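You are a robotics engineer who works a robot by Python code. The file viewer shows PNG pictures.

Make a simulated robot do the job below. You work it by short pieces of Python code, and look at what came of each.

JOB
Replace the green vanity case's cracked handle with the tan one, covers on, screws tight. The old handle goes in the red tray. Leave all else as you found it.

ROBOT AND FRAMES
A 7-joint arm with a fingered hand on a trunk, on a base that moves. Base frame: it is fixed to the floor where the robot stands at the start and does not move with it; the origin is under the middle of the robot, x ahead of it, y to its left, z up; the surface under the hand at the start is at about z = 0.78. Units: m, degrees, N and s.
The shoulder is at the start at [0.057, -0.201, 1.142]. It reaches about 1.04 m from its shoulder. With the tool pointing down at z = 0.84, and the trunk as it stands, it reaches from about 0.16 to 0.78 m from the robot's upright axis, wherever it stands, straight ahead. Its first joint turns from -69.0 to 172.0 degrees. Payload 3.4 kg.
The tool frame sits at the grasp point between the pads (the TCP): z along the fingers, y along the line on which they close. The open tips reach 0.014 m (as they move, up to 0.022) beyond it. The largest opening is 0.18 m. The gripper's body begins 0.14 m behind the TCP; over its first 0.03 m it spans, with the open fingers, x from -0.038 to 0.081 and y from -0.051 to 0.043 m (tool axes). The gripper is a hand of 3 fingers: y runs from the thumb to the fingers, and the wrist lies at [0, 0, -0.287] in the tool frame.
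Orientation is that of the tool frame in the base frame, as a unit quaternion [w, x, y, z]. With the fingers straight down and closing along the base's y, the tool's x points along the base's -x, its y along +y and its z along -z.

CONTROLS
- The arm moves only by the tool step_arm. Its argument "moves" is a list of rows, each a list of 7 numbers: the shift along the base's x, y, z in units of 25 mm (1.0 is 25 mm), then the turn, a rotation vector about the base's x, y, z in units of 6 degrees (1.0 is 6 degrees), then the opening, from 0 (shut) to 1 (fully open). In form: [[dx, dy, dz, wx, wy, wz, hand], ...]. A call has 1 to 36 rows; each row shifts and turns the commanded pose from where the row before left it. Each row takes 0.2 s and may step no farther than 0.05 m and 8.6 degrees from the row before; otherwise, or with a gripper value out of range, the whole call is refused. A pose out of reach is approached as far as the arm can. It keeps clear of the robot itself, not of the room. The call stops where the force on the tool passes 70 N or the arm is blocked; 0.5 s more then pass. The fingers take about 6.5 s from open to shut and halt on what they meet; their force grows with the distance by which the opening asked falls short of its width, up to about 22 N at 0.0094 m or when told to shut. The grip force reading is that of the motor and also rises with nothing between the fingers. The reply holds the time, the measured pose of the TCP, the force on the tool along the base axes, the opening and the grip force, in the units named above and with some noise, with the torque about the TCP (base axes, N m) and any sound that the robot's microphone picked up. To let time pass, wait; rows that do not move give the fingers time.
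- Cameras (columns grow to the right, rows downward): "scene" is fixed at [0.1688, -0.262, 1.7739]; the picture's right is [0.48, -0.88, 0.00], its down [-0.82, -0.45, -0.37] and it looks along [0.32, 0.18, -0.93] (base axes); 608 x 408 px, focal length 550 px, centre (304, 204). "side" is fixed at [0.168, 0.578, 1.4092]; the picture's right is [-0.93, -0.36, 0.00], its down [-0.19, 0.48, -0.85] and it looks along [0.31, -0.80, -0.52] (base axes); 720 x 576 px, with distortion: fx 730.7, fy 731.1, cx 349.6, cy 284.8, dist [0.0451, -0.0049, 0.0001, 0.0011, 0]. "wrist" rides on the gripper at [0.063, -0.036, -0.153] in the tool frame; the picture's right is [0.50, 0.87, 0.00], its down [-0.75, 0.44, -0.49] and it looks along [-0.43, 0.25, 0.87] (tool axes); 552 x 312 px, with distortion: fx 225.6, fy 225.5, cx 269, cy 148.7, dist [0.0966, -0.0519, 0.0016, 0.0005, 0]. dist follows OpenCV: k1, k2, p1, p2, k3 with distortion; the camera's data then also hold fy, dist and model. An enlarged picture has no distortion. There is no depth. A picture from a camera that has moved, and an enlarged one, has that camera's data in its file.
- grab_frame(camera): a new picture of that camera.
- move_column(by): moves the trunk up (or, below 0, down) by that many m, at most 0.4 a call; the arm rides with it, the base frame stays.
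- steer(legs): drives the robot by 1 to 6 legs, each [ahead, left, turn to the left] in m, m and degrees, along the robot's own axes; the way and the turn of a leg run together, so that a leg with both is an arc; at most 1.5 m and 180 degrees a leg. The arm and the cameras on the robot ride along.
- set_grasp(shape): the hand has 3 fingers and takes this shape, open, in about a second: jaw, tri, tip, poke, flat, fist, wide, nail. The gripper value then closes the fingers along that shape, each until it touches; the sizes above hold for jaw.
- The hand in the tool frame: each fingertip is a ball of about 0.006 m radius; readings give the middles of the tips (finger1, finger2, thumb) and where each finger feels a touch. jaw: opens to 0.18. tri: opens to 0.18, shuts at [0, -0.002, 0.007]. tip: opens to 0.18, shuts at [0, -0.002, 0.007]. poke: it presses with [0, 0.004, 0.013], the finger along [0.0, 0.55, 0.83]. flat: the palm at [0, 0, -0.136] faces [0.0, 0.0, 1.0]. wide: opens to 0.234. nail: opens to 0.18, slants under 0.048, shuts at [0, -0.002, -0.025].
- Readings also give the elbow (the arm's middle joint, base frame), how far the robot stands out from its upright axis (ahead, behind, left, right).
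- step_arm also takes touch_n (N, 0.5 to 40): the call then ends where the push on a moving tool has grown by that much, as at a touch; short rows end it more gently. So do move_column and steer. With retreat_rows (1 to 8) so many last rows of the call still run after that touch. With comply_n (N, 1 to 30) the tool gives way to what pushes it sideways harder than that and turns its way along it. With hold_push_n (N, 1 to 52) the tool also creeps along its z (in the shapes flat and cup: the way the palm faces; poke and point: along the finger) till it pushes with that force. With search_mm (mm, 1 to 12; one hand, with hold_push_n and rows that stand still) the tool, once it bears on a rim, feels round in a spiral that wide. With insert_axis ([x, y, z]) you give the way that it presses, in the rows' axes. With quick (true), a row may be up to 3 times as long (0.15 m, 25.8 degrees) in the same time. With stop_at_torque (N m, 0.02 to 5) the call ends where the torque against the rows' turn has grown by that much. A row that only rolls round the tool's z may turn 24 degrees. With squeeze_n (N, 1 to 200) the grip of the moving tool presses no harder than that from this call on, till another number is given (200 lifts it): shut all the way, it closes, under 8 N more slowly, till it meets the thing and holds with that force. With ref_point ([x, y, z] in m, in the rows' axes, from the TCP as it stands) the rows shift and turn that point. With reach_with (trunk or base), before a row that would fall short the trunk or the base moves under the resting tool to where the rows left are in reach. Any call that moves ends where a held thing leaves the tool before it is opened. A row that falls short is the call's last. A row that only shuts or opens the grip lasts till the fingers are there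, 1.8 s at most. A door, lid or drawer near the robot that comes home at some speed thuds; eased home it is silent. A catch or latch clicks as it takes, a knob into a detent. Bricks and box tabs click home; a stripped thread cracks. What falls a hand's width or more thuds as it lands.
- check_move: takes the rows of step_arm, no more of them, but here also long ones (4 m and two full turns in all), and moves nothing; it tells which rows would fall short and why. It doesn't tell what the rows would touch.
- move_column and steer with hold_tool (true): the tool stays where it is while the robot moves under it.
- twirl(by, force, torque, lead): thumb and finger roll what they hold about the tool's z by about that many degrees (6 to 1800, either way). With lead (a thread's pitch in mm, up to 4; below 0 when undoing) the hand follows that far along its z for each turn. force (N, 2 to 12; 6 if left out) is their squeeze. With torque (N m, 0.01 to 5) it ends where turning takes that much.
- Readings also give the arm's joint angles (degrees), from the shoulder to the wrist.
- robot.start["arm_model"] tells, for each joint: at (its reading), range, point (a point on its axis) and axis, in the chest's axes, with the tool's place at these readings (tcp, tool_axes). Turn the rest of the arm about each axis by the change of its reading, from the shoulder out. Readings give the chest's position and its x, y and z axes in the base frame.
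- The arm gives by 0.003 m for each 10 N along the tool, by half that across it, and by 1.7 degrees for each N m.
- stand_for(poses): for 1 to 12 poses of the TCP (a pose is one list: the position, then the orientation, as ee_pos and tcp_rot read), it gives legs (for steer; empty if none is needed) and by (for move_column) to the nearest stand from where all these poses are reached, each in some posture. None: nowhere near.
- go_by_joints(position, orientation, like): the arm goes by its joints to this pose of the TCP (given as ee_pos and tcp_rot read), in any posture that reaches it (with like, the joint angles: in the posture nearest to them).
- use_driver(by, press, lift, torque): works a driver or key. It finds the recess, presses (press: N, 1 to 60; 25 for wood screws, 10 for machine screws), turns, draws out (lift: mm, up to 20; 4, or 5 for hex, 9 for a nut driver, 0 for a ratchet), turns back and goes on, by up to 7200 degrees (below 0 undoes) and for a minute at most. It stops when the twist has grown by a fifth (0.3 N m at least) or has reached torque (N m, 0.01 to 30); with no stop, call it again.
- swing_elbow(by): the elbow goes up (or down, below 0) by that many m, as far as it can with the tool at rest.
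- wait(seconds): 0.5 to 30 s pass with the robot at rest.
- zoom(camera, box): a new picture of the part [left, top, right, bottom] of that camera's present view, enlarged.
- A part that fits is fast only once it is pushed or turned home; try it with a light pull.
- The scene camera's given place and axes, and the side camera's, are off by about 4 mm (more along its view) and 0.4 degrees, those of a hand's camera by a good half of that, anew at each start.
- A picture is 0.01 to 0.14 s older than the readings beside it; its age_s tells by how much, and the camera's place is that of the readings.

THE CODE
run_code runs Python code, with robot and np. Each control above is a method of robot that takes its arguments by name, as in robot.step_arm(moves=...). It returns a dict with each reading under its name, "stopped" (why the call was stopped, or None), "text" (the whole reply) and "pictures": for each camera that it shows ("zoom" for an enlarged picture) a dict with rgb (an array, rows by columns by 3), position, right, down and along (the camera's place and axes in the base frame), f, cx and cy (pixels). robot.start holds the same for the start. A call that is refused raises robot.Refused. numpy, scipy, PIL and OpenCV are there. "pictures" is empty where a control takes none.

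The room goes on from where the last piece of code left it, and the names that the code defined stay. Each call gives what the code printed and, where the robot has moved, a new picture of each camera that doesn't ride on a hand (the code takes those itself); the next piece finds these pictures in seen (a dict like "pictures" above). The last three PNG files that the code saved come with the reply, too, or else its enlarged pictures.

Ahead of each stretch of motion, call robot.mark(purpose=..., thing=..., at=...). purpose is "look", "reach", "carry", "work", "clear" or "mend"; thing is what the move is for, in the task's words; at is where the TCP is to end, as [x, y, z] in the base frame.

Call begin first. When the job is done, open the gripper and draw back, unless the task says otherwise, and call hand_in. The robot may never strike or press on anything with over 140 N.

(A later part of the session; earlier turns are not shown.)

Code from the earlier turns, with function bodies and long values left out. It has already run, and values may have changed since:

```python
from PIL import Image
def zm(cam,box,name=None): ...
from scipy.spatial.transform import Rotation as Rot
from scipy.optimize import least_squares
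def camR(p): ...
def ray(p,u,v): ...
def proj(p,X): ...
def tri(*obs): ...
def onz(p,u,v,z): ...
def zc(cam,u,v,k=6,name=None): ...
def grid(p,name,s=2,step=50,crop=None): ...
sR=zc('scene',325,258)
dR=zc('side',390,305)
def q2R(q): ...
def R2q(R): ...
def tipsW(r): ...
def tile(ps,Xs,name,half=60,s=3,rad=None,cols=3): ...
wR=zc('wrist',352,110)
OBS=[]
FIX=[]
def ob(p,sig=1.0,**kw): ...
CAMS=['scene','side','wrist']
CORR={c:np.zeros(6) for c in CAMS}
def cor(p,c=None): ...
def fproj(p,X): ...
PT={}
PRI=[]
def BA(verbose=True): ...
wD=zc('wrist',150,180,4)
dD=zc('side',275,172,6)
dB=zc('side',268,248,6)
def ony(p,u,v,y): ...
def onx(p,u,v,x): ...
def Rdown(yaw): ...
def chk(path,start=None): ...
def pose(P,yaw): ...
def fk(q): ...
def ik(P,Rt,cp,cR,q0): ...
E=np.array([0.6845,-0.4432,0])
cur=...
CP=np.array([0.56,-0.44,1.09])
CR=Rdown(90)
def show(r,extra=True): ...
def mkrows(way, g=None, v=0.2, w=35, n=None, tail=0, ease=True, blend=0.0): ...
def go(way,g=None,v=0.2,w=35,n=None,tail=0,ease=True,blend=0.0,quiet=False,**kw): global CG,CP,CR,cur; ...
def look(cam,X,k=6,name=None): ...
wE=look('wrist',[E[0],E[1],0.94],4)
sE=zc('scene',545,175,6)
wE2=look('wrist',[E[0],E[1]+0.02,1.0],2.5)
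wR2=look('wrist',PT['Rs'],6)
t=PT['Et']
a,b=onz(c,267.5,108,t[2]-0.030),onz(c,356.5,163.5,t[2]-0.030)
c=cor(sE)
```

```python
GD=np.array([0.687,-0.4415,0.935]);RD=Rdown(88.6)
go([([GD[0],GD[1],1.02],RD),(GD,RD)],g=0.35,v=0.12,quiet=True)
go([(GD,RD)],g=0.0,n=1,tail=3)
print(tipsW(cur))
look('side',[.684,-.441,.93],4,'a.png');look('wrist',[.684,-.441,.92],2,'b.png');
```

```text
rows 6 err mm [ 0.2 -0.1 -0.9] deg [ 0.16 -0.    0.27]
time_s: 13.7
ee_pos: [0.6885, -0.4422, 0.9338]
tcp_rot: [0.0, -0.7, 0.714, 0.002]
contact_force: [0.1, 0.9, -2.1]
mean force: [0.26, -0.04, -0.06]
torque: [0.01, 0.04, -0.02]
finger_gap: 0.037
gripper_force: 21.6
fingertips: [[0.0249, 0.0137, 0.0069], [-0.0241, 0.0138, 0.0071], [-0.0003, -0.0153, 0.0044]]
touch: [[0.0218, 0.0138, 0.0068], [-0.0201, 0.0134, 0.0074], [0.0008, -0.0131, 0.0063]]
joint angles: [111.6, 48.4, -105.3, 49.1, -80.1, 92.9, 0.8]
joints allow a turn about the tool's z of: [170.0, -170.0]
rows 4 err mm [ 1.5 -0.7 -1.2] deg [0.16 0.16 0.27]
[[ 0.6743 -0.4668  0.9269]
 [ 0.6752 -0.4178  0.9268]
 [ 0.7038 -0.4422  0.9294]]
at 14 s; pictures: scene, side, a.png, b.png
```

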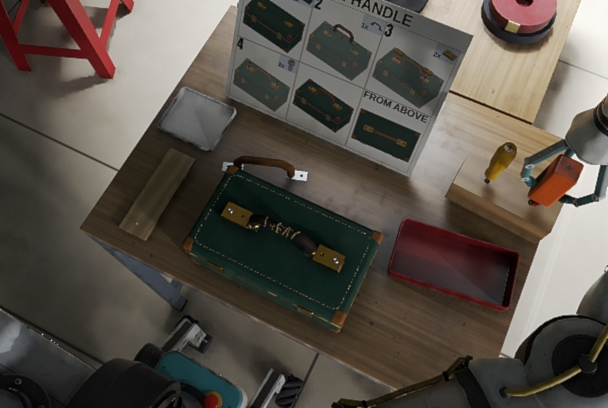

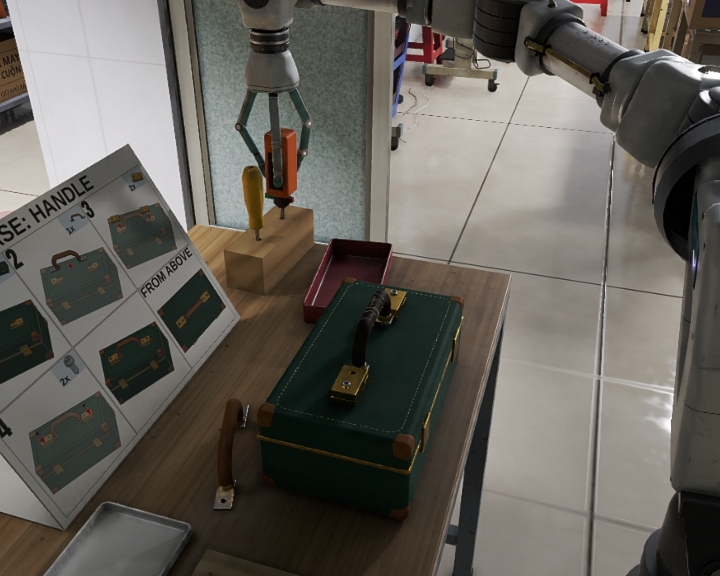

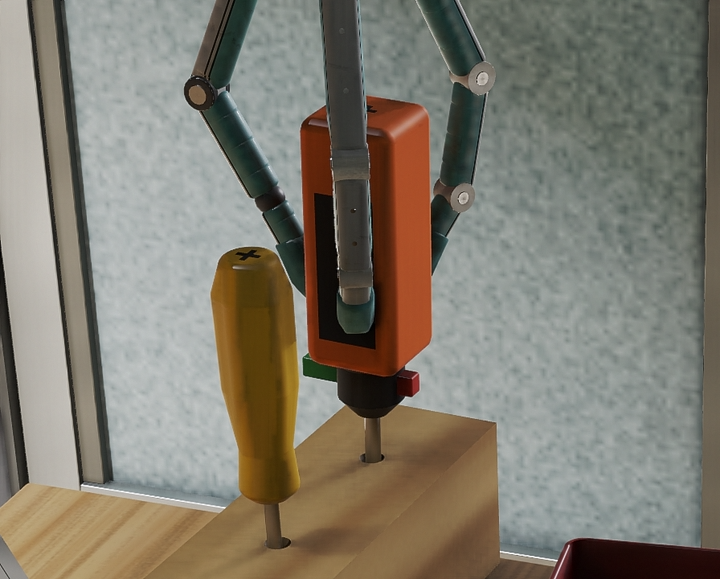

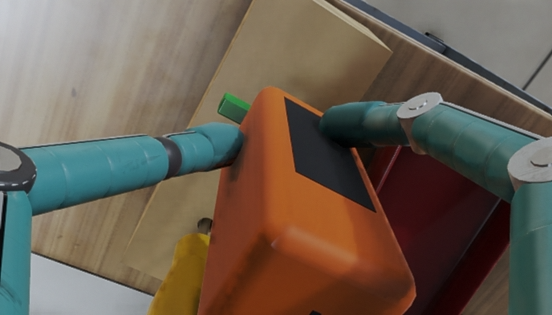

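```python
GD_meas=np.array(cur['ee_pos']);RD_meas=q2R(cur['tcp_rot'])
Rs=PT['Rs'].copy();Ls=PT['Ls'].copy()
tgt=[Rs[0]+0.004,Rs[1],1.075]
robot.mark(purpose='carry',thing='electric driver to the right screw',at=tgt)
go([([GD[0],GD[1],1.025],None),([0.62,-0.41,1.075],None),(tgt,None)],v=0.15,blend=0.025)
a=look('side',[Rs[0],Rs[1],0.95],6);b=look('scene',[Rs[0],Rs[1],0.94],6);c=look('side',[Rs[0],Rs[1],1.07],3)
grid(a,'a.png',1.5,40);grid(b,'b.png',2,40);grid(c,'c.png',1.5,40)
```

```text
time_s: 19.0
ee_pos: [0.4057, -0.1897, 1.075]
tcp_rot: [0.001, -0.7, 0.714, 0.002]
contact_force: [-0.5, 0.4, -2.7]
torque: [-0.01, -0.03, -0.02]
finger_gap: 0.0363
gripper_force: 22.3
fingertips: [[0.0255, 0.0148, 0.0067], [-0.0229, 0.0148, 0.0066], [0.0003, -0.0164, 0.0057]]
touch: [[0.0222, 0.0155, 0.0072], [-0.0195, 0.0143, 0.0069], [0.0002, -0.0121, 0.0055]]
joint angles: [131.0, 55.6, -96.4, 113.5, -63.7, 102.2, 60.8]
joints allow a turn about the tool's z of: [130.0, -230.0]
rows 21 err mm [ 0.1 -0.1  0. ] deg [0.24 0.08 0.27]
at 19 s; pictures: scene, side, a.png, b.png, c.png
```

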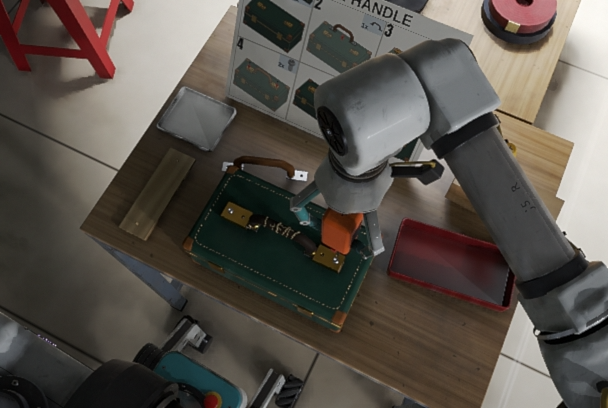

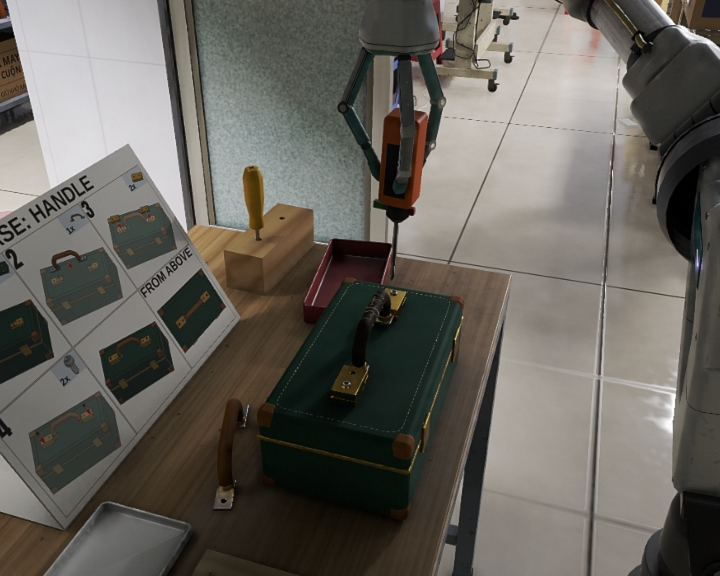

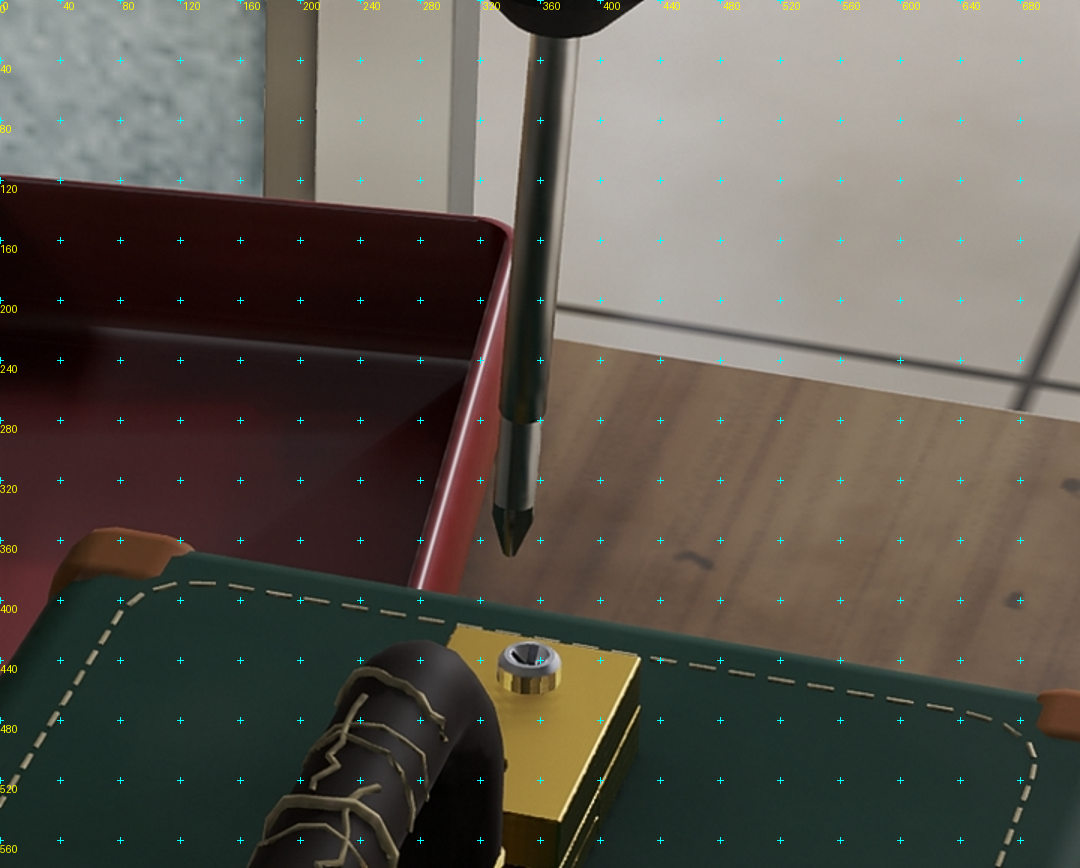

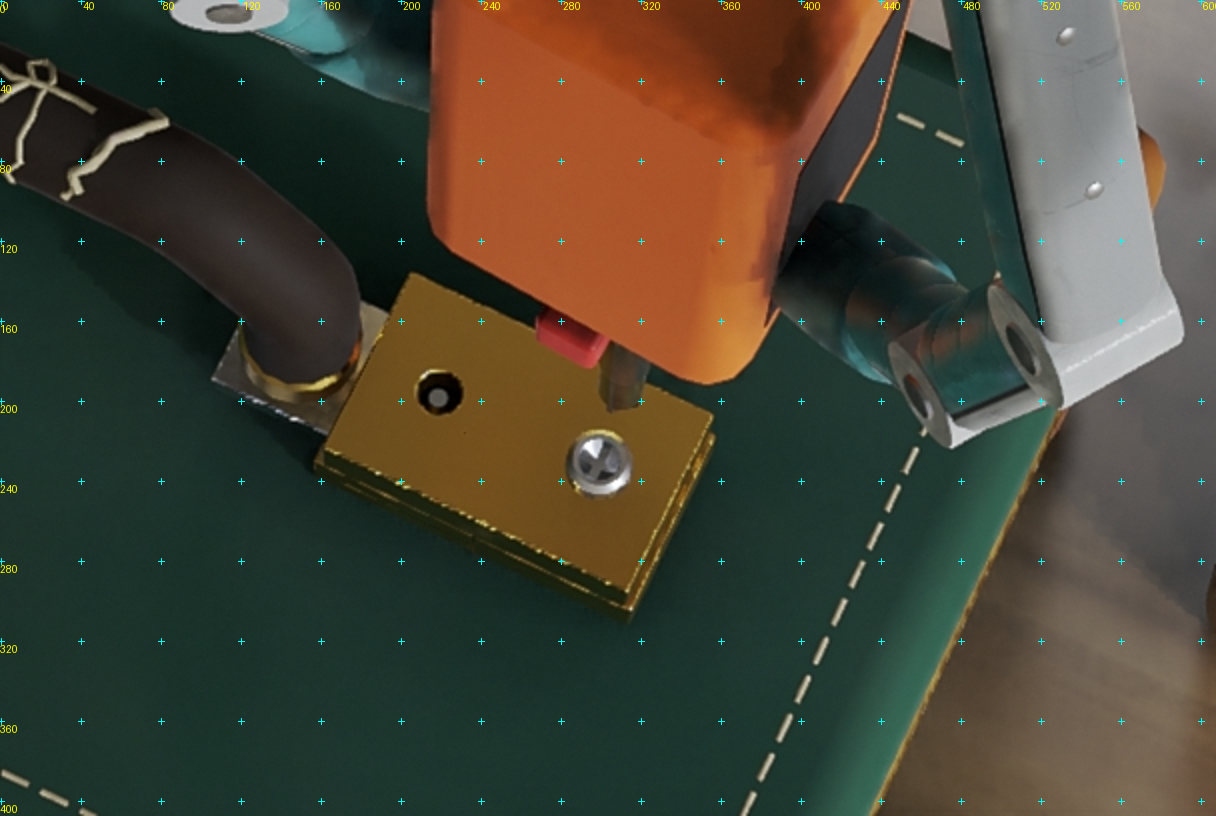

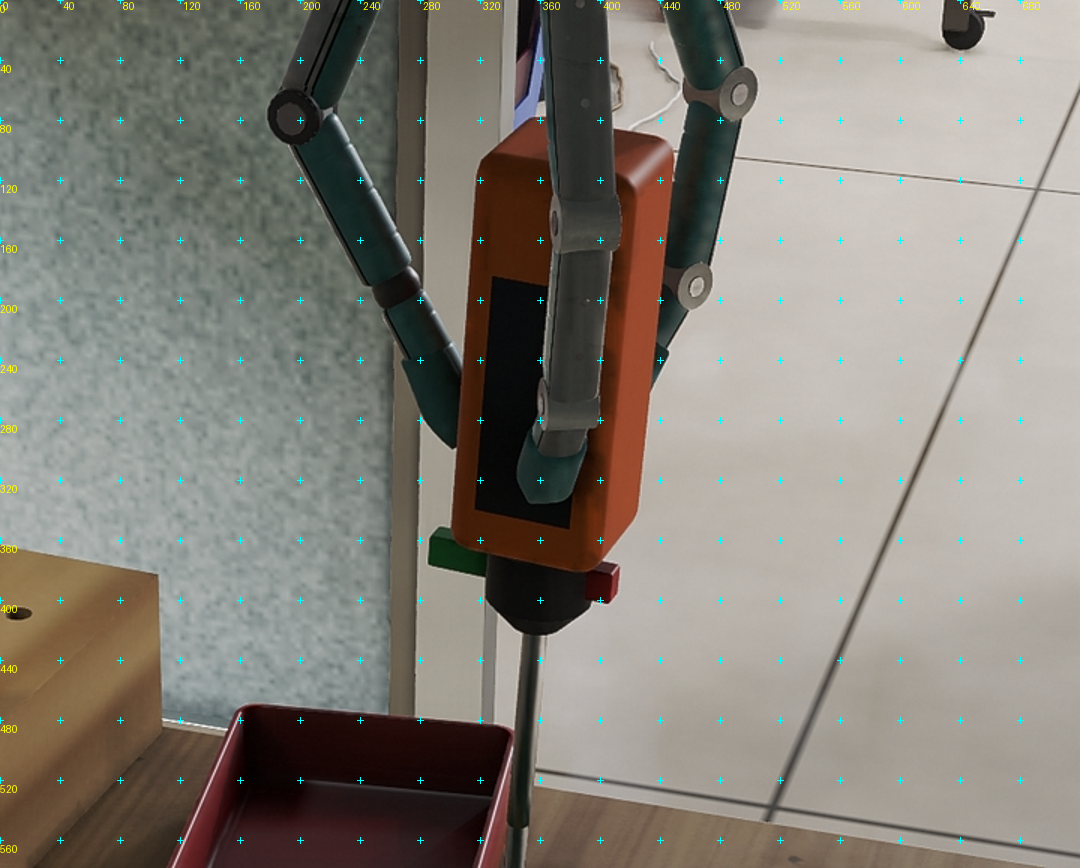

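```python
dTip,sTip,dBody=a,b,c
grid(sTip,'a.png',8,10,(270,160,350,260))
wB=zm('wrist',[190,20,390,220]);wB['cam']='wrist';grid(wB,'b.png',2.5,20,(130,0,420,312))
dBody=look('side',[Rs[0],Rs[1],1.07],6);grid(dBody,'c.png',2,40,(180,20,520,560))
```

```text
at 19 s; pictures: a.png, b.png, c.png
```

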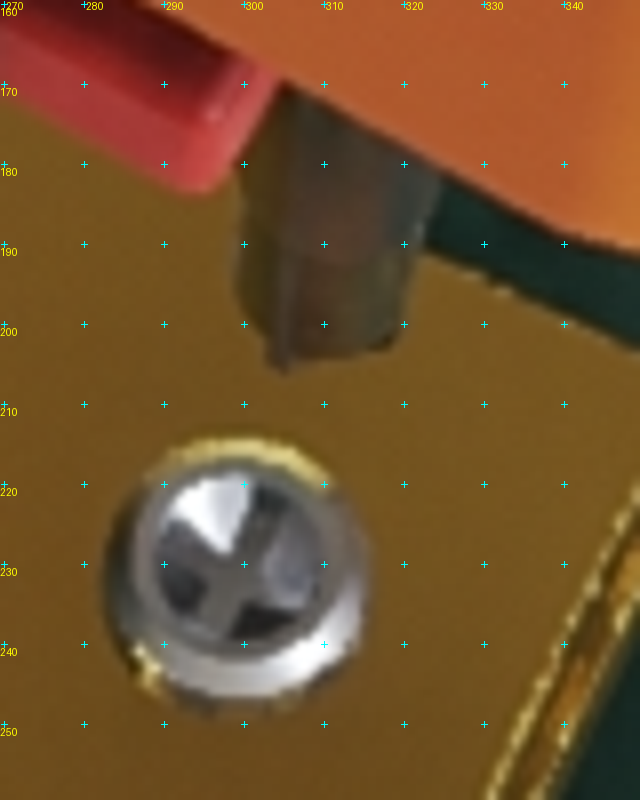

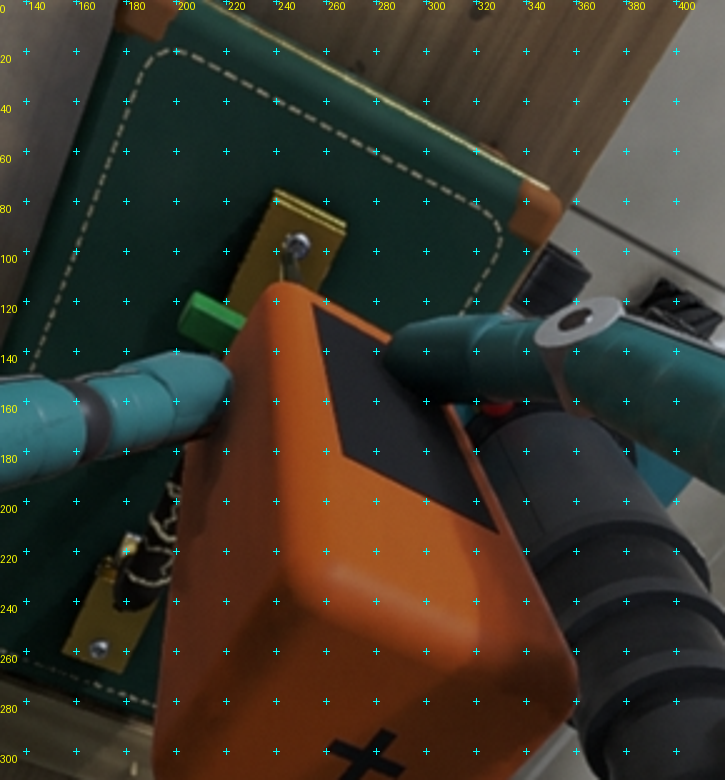

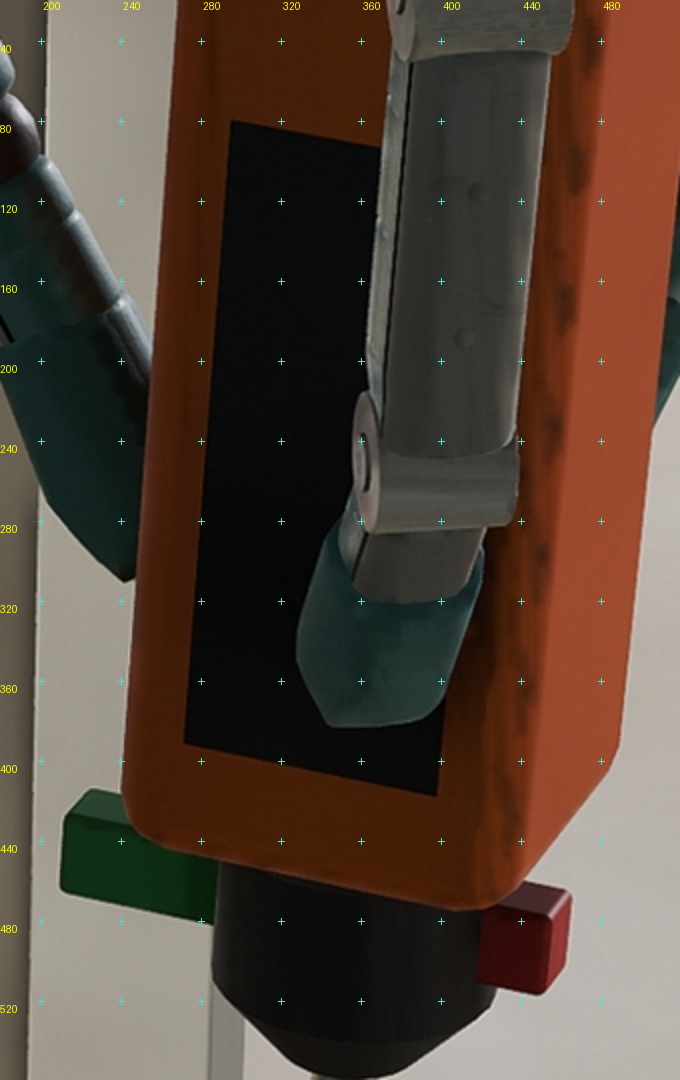

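```python
wTip=look('wrist',Rs+[0,0,0.03],6);grid(wTip,'a.png',5,10,(200,70,350,230))
wL3=look('wrist',Ls,6);grid(wL3,'b.png',5,10,(200,70,350,230))
```

```text
at 19 s; pictures: a.png, b.png
```

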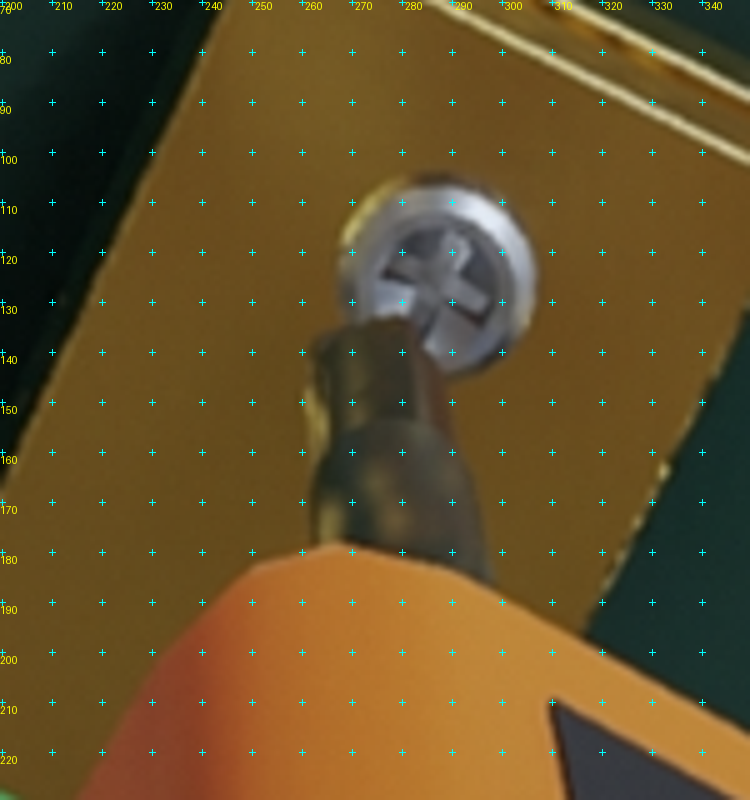

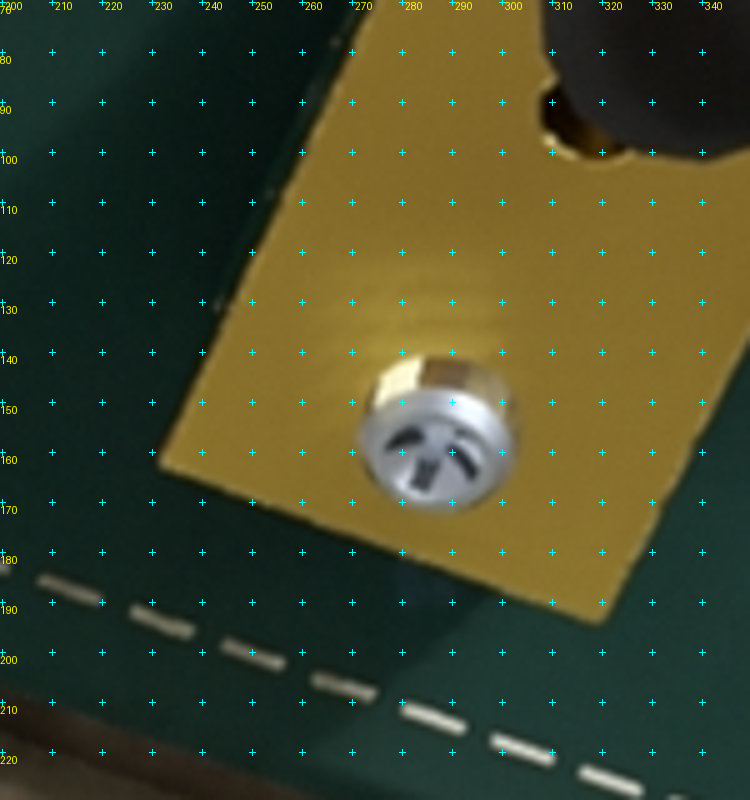

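```python
ob(wTip,1.5,Rs=(287,127));ob(wL3,1.5,Ls=(286.5,161.5),Lof=(231,162.5),Lon=(320,195))
BA(False);print({k:PT[k] for k in['Rs','Ls','Eh']},CORR)
Rs=PT['Rs'].copy();Ls=PT['Ls'].copy()
tip,res=tri((cor(dTip),340,370),(cor(sTip),305,204));print('tip',tip,res)
sh,res=tri((cor(dTip),342,340),(cor(sTip),309,196),(cor(wTip),274,143));print('shoulder',sh,res)
# driver model: origin top cross, x to green end, z up
def dmodel(L=0.219,h=0.0205):
    return dict(top=[0,0,0],tip=[0,0,-L],sh=[0,0,-L+.007],
      Pgt=[.013,h,-.0305],Prt=[-.013,h,-.0305],Pgb=[.013,h,-.0945],Prb=[-.013,h,-.0945],
      Ngt=[.013,-h,-.0305],Nrt=[-.013,-h,-.0305],Ngb=[.013,-h,-.0945],Nrb=[-.013,-h,-.0945])
def fitrigid(model,obs,t0,R0=np.eye(3),extra=None):
    ob_=[(k,cor(p),u,v) for k,p,u,v in obs]
    def f(x):
        R=Rot.from_rotvec(x[3:6]).as_matrix()@R0;m=model(*x[6:]) if callable(model) else model
        return np.concatenate([fproj(p,R@np.array(m[k])+x[:3])-[u,v] for k,p,u,v in ob_])
    s=least_squares(f,np.r_[t0,0,0,0,extra if extra is not None else []],x_scale=1e-3)
    print('res',dict(zip([o[0]+o[1]['cam'][:2] for o in obs],np.round(np.linalg.norm(s.fun.reshape(-1,2),axis=1),1).tolist())),s.x[6:])
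    return s.x[:3],Rot.from_rotvec(s.x[3:6]).as_matrix()@R0
o=[('tip',dTip,340,370),('tip',sTip,305,204),('sh',wTip,274,143),('top',wB,276,304),('Ngt',wB,266.5,181),('Nrt',wB,329.5,213),('Ngb',wTip,309,208.5),('Pgt',dBody,294.5,79.5),('Pgb',dBody,271,391),('Prb',dBody,398,417.5)]
tD,RDr=fitrigid(dmodel,o,[.4,-.19,1.15],extra=[.219,.0205])
print(tD,RDr,np.degrees(Rot.from_matrix(RDr).as_rotvec()))
```

```text
{'Rs': array([ 0.4001, -0.1905,  0.9118]), 'Ls': array([0.3891, 0.0051, 0.9115]), 'Eh': array([ 0.685 , -0.4425,  0.8502])} {'scene': array([ 0.0004,  0.0001, -0.0025, -0.0052, -0.0047, -0.0109]), 'side': array([ 0.0044,  0.0003, -0.0031, -0.0008, -0.0033, -0.0062]), 'wrist': array([-0.    , -0.0004,  0.001 ,  0.0016,  0.0032, -0.0043])}
tip [ 0.4029 -0.1896  0.928 ] [0.0003, 0.0003]
shoulder [ 0.4034 -0.1907  0.9347] [0.0002, 0.0006, 0.0005]
res {'tipsi': 1.2, 'tipsc': 4.4, 'shwr': 3.0, 'topwr': 0.2, 'Ngtwr': 0.2, 'Nrtwr': 0.8, 'Ngbwr': 0.3, 'Pgtsi': 0.4, 'Pgbsi': 0.3, 'Prbsi': 0.5} [0.2213 0.0215]
[ 0.3942 -0.1909  1.1483] [[ 0.9991  0.0071 -0.0421]
 [-0.0072  1.     -0.0017]
 [ 0.0421  0.002   0.9991]] [ 0.1053 -2.4136 -0.4086]
at 19 s; pictures: none, as the robot has not moved
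```

```python
WC={}
def wkey(p): return p.get('grp')
wR['grp']=wD['grp']='w0';wE['grp']=wE2['grp']=wR2['grp']='w1';wB['grp']=wTip['grp']=wL3['grp']='w2'
for p in [wR,wD,wE,wE2,wR2,wB,wTip,wL3]: print(p['grp'],p['position'],p['right'],p['along'])
def cor(p,c=None):
    if c is None: c=CORR[p['cam']]+WC.get(p.get('grp'),0)
    R=camR(p);q=dict(p)
    q['position']=np.array(p['position'])+R.T@c[:3]
    q['right'],q['down'],q['along']=Rot.from_rotvec(c[3:]).as_matrix().T@R
    return q
def BA(verbose=True,wp=0.0005,wa=0.15):
    names=sorted({o[0] for o in OBS if sum(1 for k in OBS if k[0]==o[0])>1})
    G=sorted({o[1]['grp'] for o in OBS if o[1].get('grp')});K=CAMS+G;n0=6*len(K)
    x0=np.concatenate([CORR[c] for c in CAMS]+[WC.get(g,np.zeros(6)) for g in G]+[tri(*[(cor(p),u,v) for k,p,u,v,s in OBS if k==n])[0] for n in names])
    sg={'scene':[.0025,.0025,.004]+[np.radians(.25)]*3,'side':[.0025,.0025,.004]+[np.radians(.25)]*3,'wrist':[.0015,.0015,.0025]+[np.radians(.15)]*3}
    for g in G: sg[g]=[wp]*3+[np.radians(wa)]*3
    use=[o for o in OBS if o[0] in names]
    def f(x):
        C={c:x[6*i:6*i+6] for i,c in enumerate(K)};P={n:x[n0+3*i:n0+3+3*i] for i,n in enumerate(names)}
        r=[C[c]/sg[c] for c in K];cache={}
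        def g(p):
            if id(p) not in cache: cache[id(p)]=cor(p,C[p['cam']]+C.get(p.get('grp'),0))
            return cache[id(p)]
        for k,p,u,v,s in use: r.append((fproj(g(p),P[k])-[u,v])/s)
        for X,p,u,v,s in FIX:
            q=g(p);r.append((fproj(q,X)-[u,v])/q['f']*((X-q['position'])@q['along'])/s)
        for n,a,val,s in PRI: r.append([(P[n]@np.array(a)-val)/s])
        for a,b in LEVEL: r.append([(P[a][2]-P[b][2])/0.0003])
        return np.concatenate(r)
    s=least_squares(f,x0,x_scale=1e-3)
    for i,c in enumerate(K): (CORR if c in CAMS else WC)[c]=s.x[6*i:6*i+6]
    sd=np.sqrt(np.diag(np.linalg.inv(s.jac.T@s.jac)))
    for i,n in enumerate(names): PT[n]=s.x[n0+3*i:n0+3+3*i]
    print('cost',round(s.cost,1))
    if verbose:
        for i,c in enumerate(K): print(c,np.round(s.x[6*i:6*i+3]*1000,1),np.round(np.degrees(s.x[6*i+3:6*i+6]),2))
        res=s.fun[n0:n0+2*len(use)].reshape(-1,2)
        for i,n in enumerate(names): print(n,PT[n],'sd mm',np.round(sd[n0+3*i:n0+3+3*i]*1000,1),'res',[round(float(np.linalg.norm(r)),1) for r,o in zip(res,use) if o[0]==n])
LEVEL=[('Lif','Rif'),('Lin','Rin'),('Lof','Rof'),('Lon','Ron'),('Ls','Rs'),('Eh','Mh'),('Bfl','Bnl'),('Eh','Bnl')]
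BA()
tD,RDr=fitrigid(dmodel,o,[.4,-.19,1.15],extra=[.219,.0205])
print(tD,np.degrees(Rot.from_matrix(RDr).as_rotvec()))
print(tri((cor(dTip),340,370),(cor(sTip),305,204)),tri((cor(dTip),342,340),(cor(sTip),309,196),(cor(wTip),274,143)))
```

```text
w0 [ 0.3561 -0.3521  1.2482] [-0.4978  0.8673  0.0009] [ 0.4266  0.2458 -0.8704]
w0 [ 0.3561 -0.3521  1.2482] [-0.4978  0.8673  0.0009] [ 0.4266  0.2458 -0.8704]
w1 [ 0.7232 -0.507   1.2037] [-0.8673 -0.4976  0.0004] [-0.2461  0.4283 -0.8695]
w1 [ 0.7232 -0.507   1.2037] [-0.8673 -0.4976  0.0004] [-0.2461  0.4283 -0.8695]
w1 [ 0.7232 -0.507   1.2037] [-0.8673 -0.4976  0.0004] [-0.2461  0.4283 -0.8695]
w2 [ 0.4413 -0.2554  1.2274] [-0.8752 -0.4838  0.0015] [-0.2404  0.4322 -0.8691]
w2 [ 0.4413 -0.2554  1.2274] [-0.8752 -0.4838  0.0015] [-0.2404  0.4322 -0.8691]
w2 [ 0.4413 -0.2554  1.2274] [-0.8752 -0.4838  0.0015] [-0.2404  0.4322 -0.8691]
cost 10.6
scene [ 0.3  0.6 -0.9] [-0.17 -0.21 -0.34]
side [ 0.4 -1.2 -0.6] [-0.08 -0.02 -0.09]
wrist [ 0.7 -0.4  1.7] [ 0.03 -0.02 -0.02]
w0 [0.1 0.1 0. ] [-0.05  0.04  0.02]
w1 [ 0.4 -0.   0. ] [0.02 0.12 0.01]
w2 [-0.4 -0.1 -0. ] [ 0.05 -0.18 -0.05]
Bfl [ 0.7215 -0.3047  0.8517] sd mm [1.3 1.2 1.4] res [0.5, 0.7]
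Bnl [ 0.6524 -0.3044  0.8516] sd mm [1.1 1.1 1.4] res [0.4, 0.4]
Eh [ 0.6842 -0.4425  0.8515] sd mm [1.2 1.5 1.4] res [0.3, 0.4]
Et [ 0.685  -0.4415  1.008 ] sd mm [0.8 0.8 1. ] res [0.3, 0.5, 0.3]
Lif [ 0.4071 -0.0287  0.9084] sd mm [0.8 0.9 1. ] res [0.4, 0.3]
Lin [ 0.3794 -0.0303  0.9083] sd mm [0.8 0.9 1. ] res [0.6, 0.6]
Lof [0.4047 0.0168 0.9085] sd mm [0.8 1.  1. ] res [0.1, 0.0, 0.2]
Lon [0.3771 0.0154 0.9085] sd mm [0.8 1.  1. ] res [0.1, 0.1, 0.1]
Lp [ 0.3927 -0.0187  0.9084] sd mm [0.8 0.9 1. ] res [0.0, 0.0]
Ls [0.3914 0.0051 0.9126] sd mm [0.8 1.  1. ] res [0.1, 0.1, 0.1]
Mh [ 0.6861 -0.3574  0.8515] sd mm [1.2 1.3 1.4] res [0.3, 0.2]
Mt [ 0.688  -0.3534  0.9781] sd mm [0.8 0.8 1. ] res [0.3, 0.2, 0.5]
Rif [ 0.4135 -0.1543  0.9084] sd mm [0.7 0.7 1. ] res [0.3, 0.4, 0.2]
Rin [ 0.3858 -0.1559  0.9085] sd mm [0.7 0.7 1. ] res [0.7, 0.6, 0.2, 0.1]
Rof [ 0.4156 -0.2001  0.9085] sd mm [0.7 0.7 1. ] res [0.1, 0.4, 0.4, 0.1]
Ron [ 0.3882 -0.2014  0.9085] sd mm [0.6 0.7 1. ] res [0.1, 0.3, 0.4, 0.1]
Rp [ 0.4001 -0.1661  0.9089] sd mm [0.7 0.7 1.2] res [0.2, 0.2, 0.4]
Rs [ 0.4014 -0.1901  0.9125] sd mm [0.6 0.7 1. ] res [0.7, 0.2, 0.7, 0.2, 0.5]
Tin [ 0.535  -0.0155  0.7854] sd mm [1.  1.  1.3] res [0.0, 0.0]
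Ton [ 0.5499 -0.0528  0.7857] sd mm [1.  1.  1.3] res [0.2, 0.1]
Wc [0.4819 0.1626 0.789 ] sd mm [1.2 1.4 1.5] res [0.5, 0.3]
Wp1 [0.4608 0.1901 0.7996] sd mm [1.1 1.4 1.4] res [0.4, 0.2]
res {'tipsi': 1.2, 'tipsc': 3.9, 'shwr': 2.8, 'topwr': 0.4, 'Ngtwr': 0.1, 'Nrtwr': 0.4, 'Ngbwr': 0.2, 'Pgtsi': 0.5, 'Pgbsi': 0.4, 'Prbsi': 0.4} [0.2206 0.0212]
[ 0.3948 -0.1909  1.1484] [ 0.2618 -2.5604 -1.2197]
(array([ 0.4042, -0.1893,  0.9287]), [0.0003, 0.0003]) (array([ 0.4046, -0.1902,  0.9355]), [0.0002, 0.0005, 0.0004])
at 19 s; pictures: none, as the robot has not moved
```

```python
def intool(X): return q2R(cur['tcp_rot']).T@(np.array(X)-np.array(cur['ee_pos']))
tipT=intool([0.4044,-0.1897,0.9285]);axT=q2R(cur['tcp_rot']).T@RDr[:,2];print(tipT,axT)
dR_=Rot.from_rotvec(np.radians([-0.26,2.5,0])).as_matrix()
Rm=dR_@q2R(cur['tcp_rot']);RW=dR_@CR
P=Rs+[0,0,0.005]-Rm@tipT
go([(P,RW)],n=4)
a=look('side',Rs+[0,0,0.02],6);b=look('scene',Rs,6);c=look('wrist',Rs+[0,0,0.01],6)
tipW=np.array(cur['ee_pos'])+q2R(cur['tcp_rot'])@tipT;print(tipW-Rs)
tile([a,b,c],[tipW]*3,'a.png',half=50,s=4)
```

```text
[0.0006 0.0011 0.1465] [ 0.0008  0.0461 -0.9989]
time_s: 20.3
ee_pos: [0.4087, -0.1907, 1.0633]
tcp_rot: [-0.017, -0.698, 0.716, 0.016]
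contact_force: [-0.3, -0.2, -4.0]
torque: [0.02, -0.05, -0.02]
finger_gap: 0.0362
gripper_force: 22.3
fingertips: [[0.0255, 0.0148, 0.0067], [-0.0229, 0.0148, 0.0066], [0.0003, -0.0164, 0.0057]]
touch: [[0.022, 0.0155, 0.0067], [-0.0201, 0.0152, 0.0063], [-0.0002, -0.0123, 0.0067]]
joint angles: [130.9, 54.8, -99.1, 112.3, -63.1, 101.5, 60.0]
joints allow a turn about the tool's z of: [120.0, -230.0]
rows 4 err mm [ 0.9 -0.8  0.2] deg [ 0.21  0.17 -0.06]
[ 0.0006 -0.0009  0.0053]
at 20 s; pictures: scene, side, a.png
```

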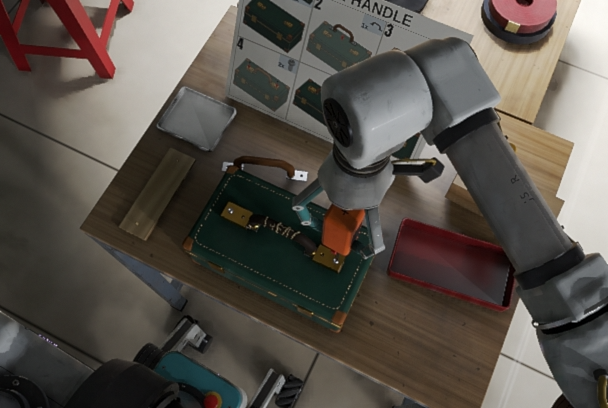

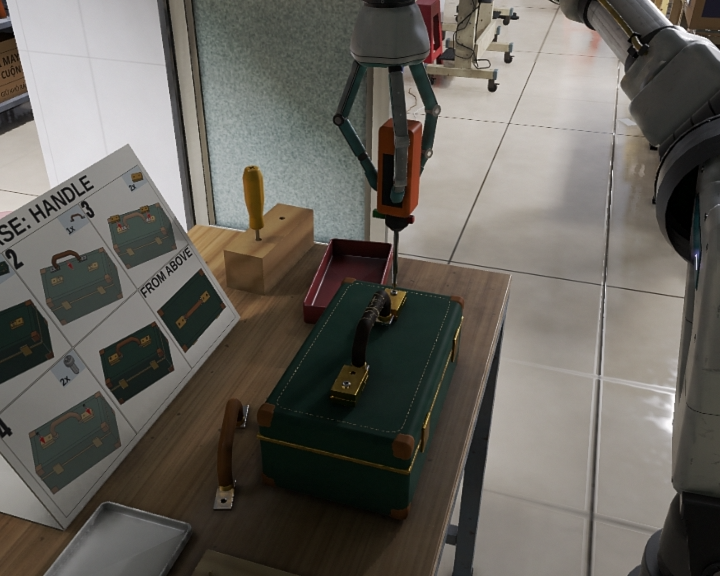

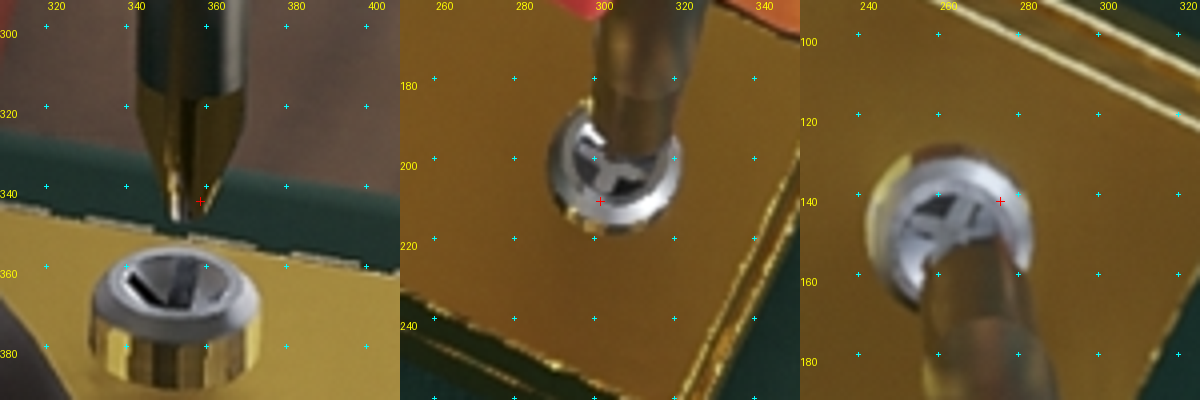

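```python
robot.mark(purpose='work',thing='undo the right screw',at=[float(x) for x in P])
def sync():
    global CP,CR
    CP=np.array(cur['ee_pos']);CR=q2R(cur['tcp_rot'])
def tipnow(): return np.array(cur['ee_pos'])+q2R(cur['tcp_rot'])@tipT
def three(X,name='a.png',half=50,s=4):
    ps=[look(c_,X,6) for c_ in ['side','scene','wrist']]
    tile([cor(p) for p in ps],[np.array(X)]*3,name,half=half,s=s);return ps
try:
    cur=robot.use_driver(by=-3600,press=14,lift=4);show(cur);sync()
except robot.Refused as ex: print('refused',ex)
print(tipnow()-Rs)
ps=three(Rs+[0,0,0.004],half=70,s=3)
```

```text
time_s: 86.2
ee_pos: [0.4135, -0.1871, 1.0546]
tcp_rot: [-0.021, -0.698, 0.716, 0.022]
contact_force: [0.0, -0.8, -2.6]
torque: [0.02, -0.05, -0.03]
finger_gap: 0.039
gripper_force: 21.5
fingertips: [[0.0257, 0.0127, 0.0062], [-0.0231, 0.0152, 0.0062], [-0.0002, -0.015, 0.0037]]
touch: [[0.0228, 0.0124, 0.0057], [-0.0195, 0.0152, 0.0061], [0.0006, -0.0116, 0.004]]
joint angles: [126.1, 54.4, -95.0, 111.4, -64.5, 102.8, 60.6]
turned: 0.0
stopped: it comes no further out
[ 0.0034  0.0031 -0.0033]
at 86 s; pictures: scene, side, a.png
```

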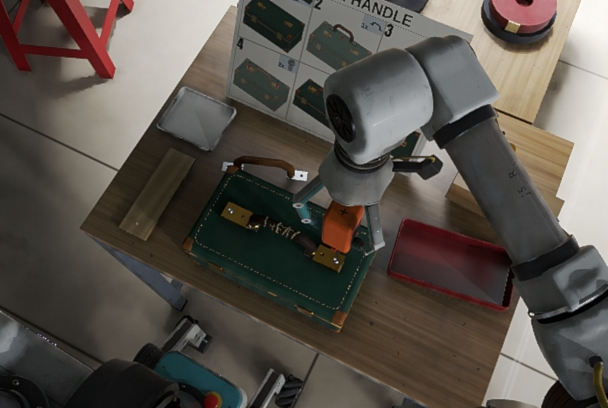

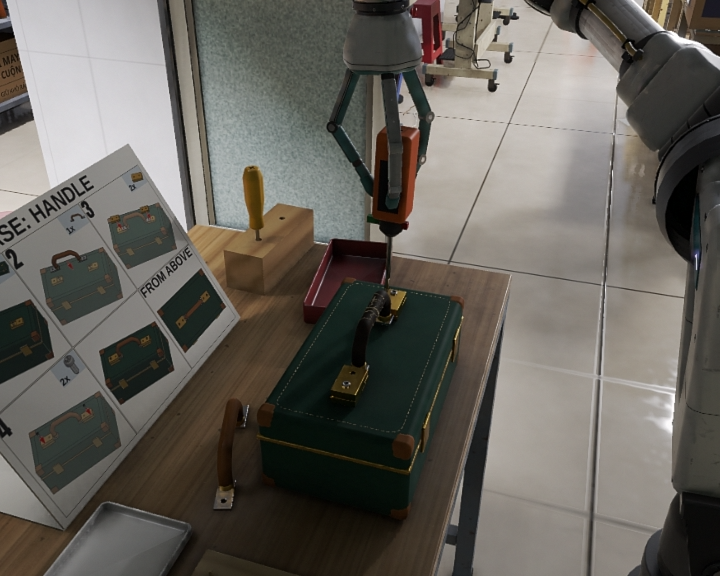

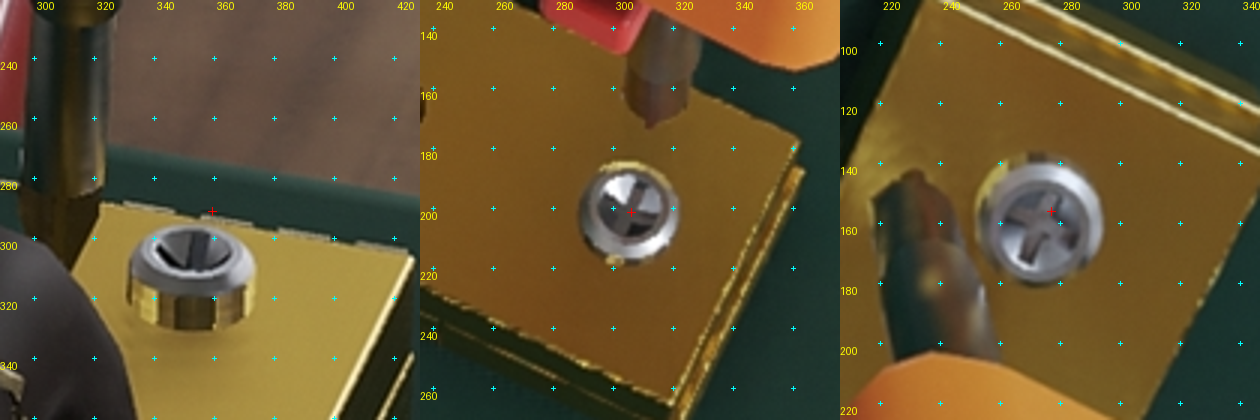

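```python
sRb=zc('scene',325,258);dRb=zc('side',390,305)
def pair(ims,name,crops,s=6):
    out=[Image.fromarray(p['rgb']).crop(c).resize(((c[2]-c[0])*s,(c[3]-c[1])*s),Image.BICUBIC) for p,c in zip(ims,crops)]
    W=sum(i.size[0] for i in out[:2]);H=out[0].size[1]*(-(-len(out)//2));o_=Image.new('RGB',(W,H))
    for i,im in enumerate(out): o_.paste(im,((i%2)*out[0].size[0],(i//2)*out[0].size[1]))
    o_.save(name)
pair([sR,sRb,dR,dRb],'a.png',[(328,178,408,258)]*2+[(342,170,422,250)]*2)
wB=zm('wrist',[190,30,400,240]);wB['cam']='wrist';grid(wB,'b.png',2.5,20,(130,0,420,312))
dBody=look('side',[Rs[0]+.005,Rs[1],1.03],4);grid(dBody,'c.png',2,40,(180,20,520,576))
```

```text
at 86 s; pictures: a.png, b.png, c.png
```

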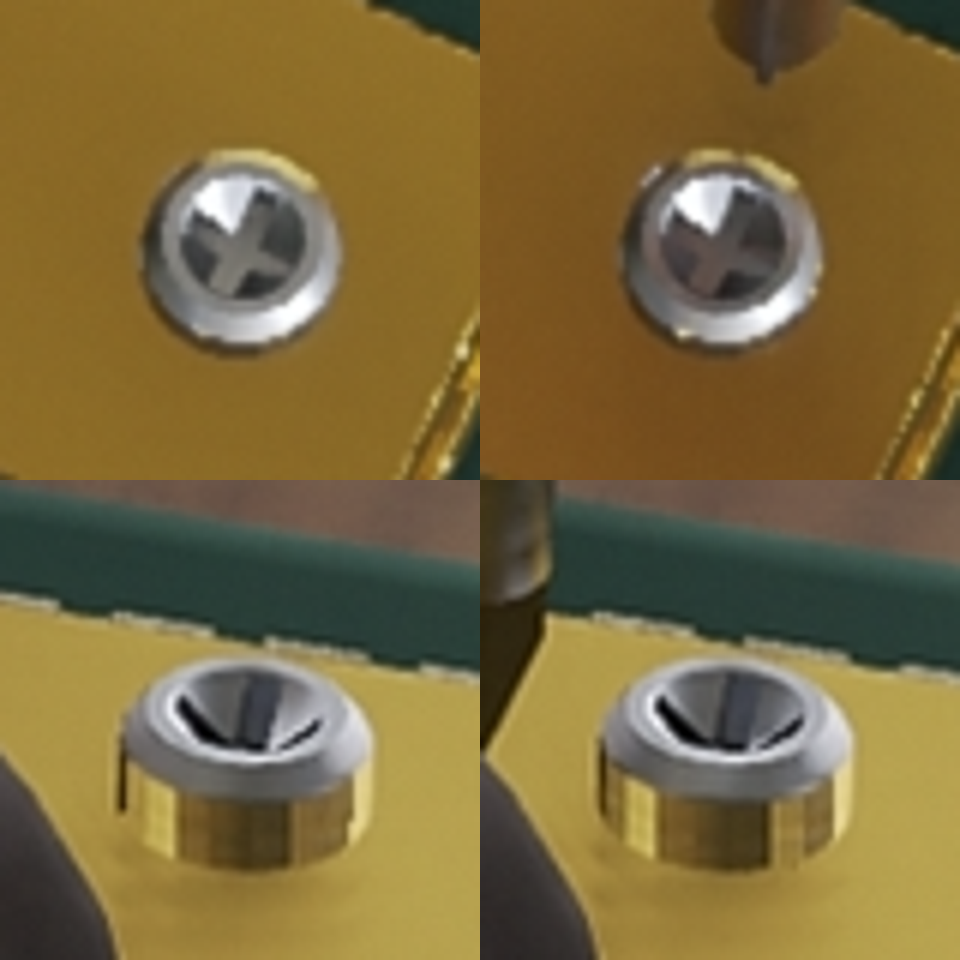

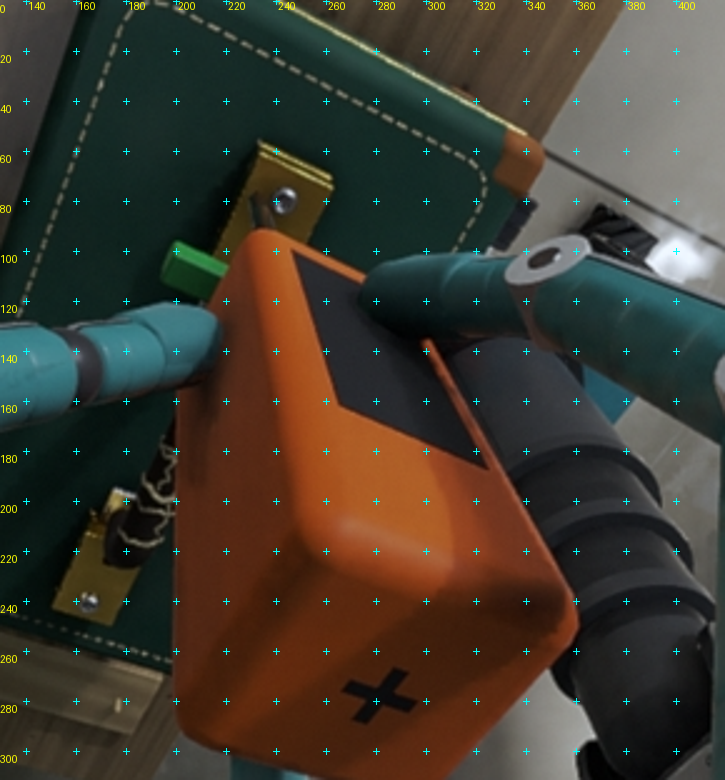

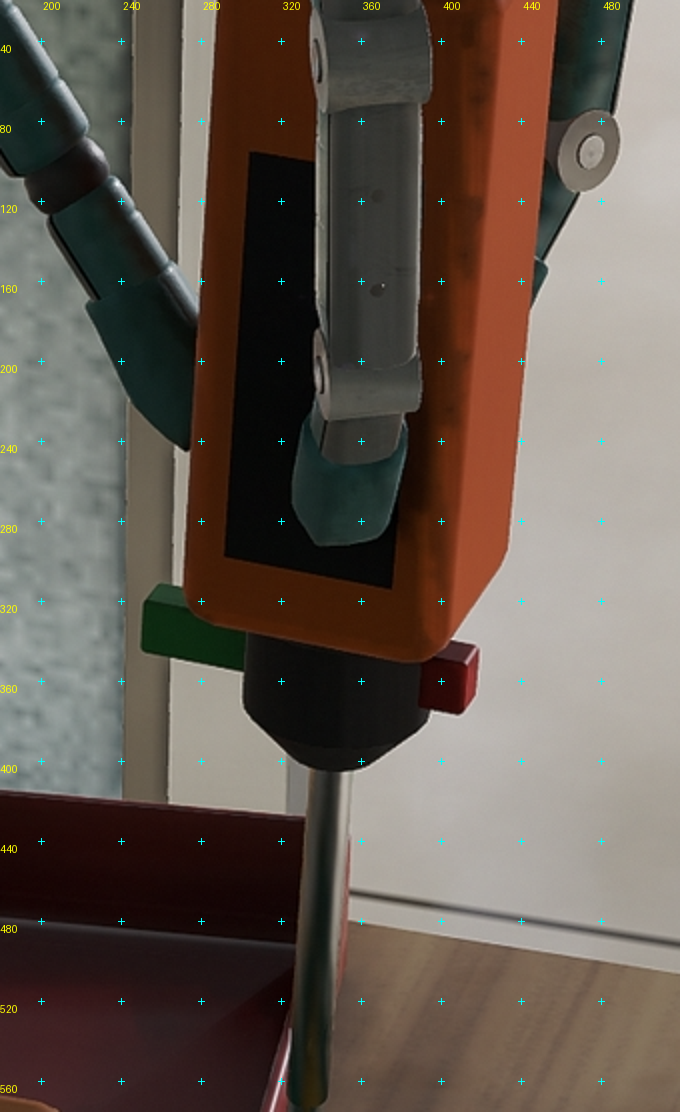

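```python
o2=[('tip',sRb,328+(765-480)/6-.5,178+83/6-.5),('sh',ps[2],230,152),('top',wB,281,277.5),('Ngt',wB,264.5,161),('Nrt',wB,325,187.5),('Ngb',wB,246,99),('Pgt',dBody,304,95),('Pgb',dBody,291.5,297.5),('Prb',dBody,375.5,314)]
tD2,RD2=fitrigid(dmodel(.2206,.0212),o2,[.4,-.19,1.15])
print(tD2,np.degrees(Rot.from_matrix(RD2).as_rotvec()))
tip=tD2-RD2[:,2]*.2206;print('tip',tip,tip-Rs,intool(tip),tipT)
Rt=q2R(cur['tcp_rot']);print(np.degrees(Rot.from_matrix(Rt@Rdown(90).T).as_rotvec()),Rt.T@RD2)
print(cur['text']);print(cur.keys())
```

```text
res {'tipsc': 2.6, 'shwr': 1.8, 'topwr': 1.7, 'Ngtwr': 0.9, 'Nrtwr': 0.8, 'Ngbwr': 1.2, 'Pgtsi': 0.9, 'Pgbsi': 0.9, 'Prbsi': 0.6} []
[ 0.4018 -0.1868  1.1299] [-0.0934 -2.0624 -0.5896]
tip [ 0.4097 -0.1872  0.9094] [ 0.0096  0.0034 -0.0023] [ 0.0002 -0.0051  0.1451] [0.0006 0.0011 0.1465]
[ 0.081   3.4835 -1.4582] [[-0.0152 -0.9999 -0.0015]
 [-0.9952  0.015   0.0967]
 [-0.0966  0.003  -0.9953]]
time_s: 86.2
ee_pos: [0.4135, -0.1871, 1.0546]
tcp_rot: [-0.021, -0.698, 0.716, 0.022]
contact_force: [0.0, -0.8, -2.6]
torque: [0.02, -0.05, -0.03]
finger_gap: 0.039
gripper_force: 21.5
shape: jaw
fingertips: [[0.0257, 0.0127, 0.0062], [-0.0231, 0.0152, 0.0062], [-0.0002, -0.015, 0.0037]]
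touch: [[0.0228, 0.0124, 0.0057], [-0.0195, 0.0152, 0.0061], [0.0006, -0.0116, 0.004]]
joint angles: [126.1, 54.4, -95.0, 111.4, -64.5, 102.8, 60.6]
elbow: [0.2762, -0.4961, 1.2589]
trunk travel left (down, up): [-0.25, 0.292]
robot x, y, heading: [0.0015, 0.0007, -0.0]
stands out: [0.538, 0.255, 0.238, 0.574]
chest position: [0.0414, -0.0059, 1.1444]
chest axes: [[0.9919, 0.0006, -0.1267], [0.0, 1.0, 0.0047], [0.1267, -0.0046, 0.9919]]
turned: 0.0
stopped: it comes no further out
dict_keys(['stopped', 'text', 'time_s', 'ee_pos', 'tcp_rot', 'contact_force', 'torque', 'finger_gap', 'gripper_force', 'shape', 'fingertips', 'touch', 'joint angles', 'elbow', 'trunk travel left (down, up)', 'robot x, y, heading', 'stands out', 'chest position', 'chest axes', 'turned', 'pictures'])
at 86 s; pictures: none, as the robot has not moved
```

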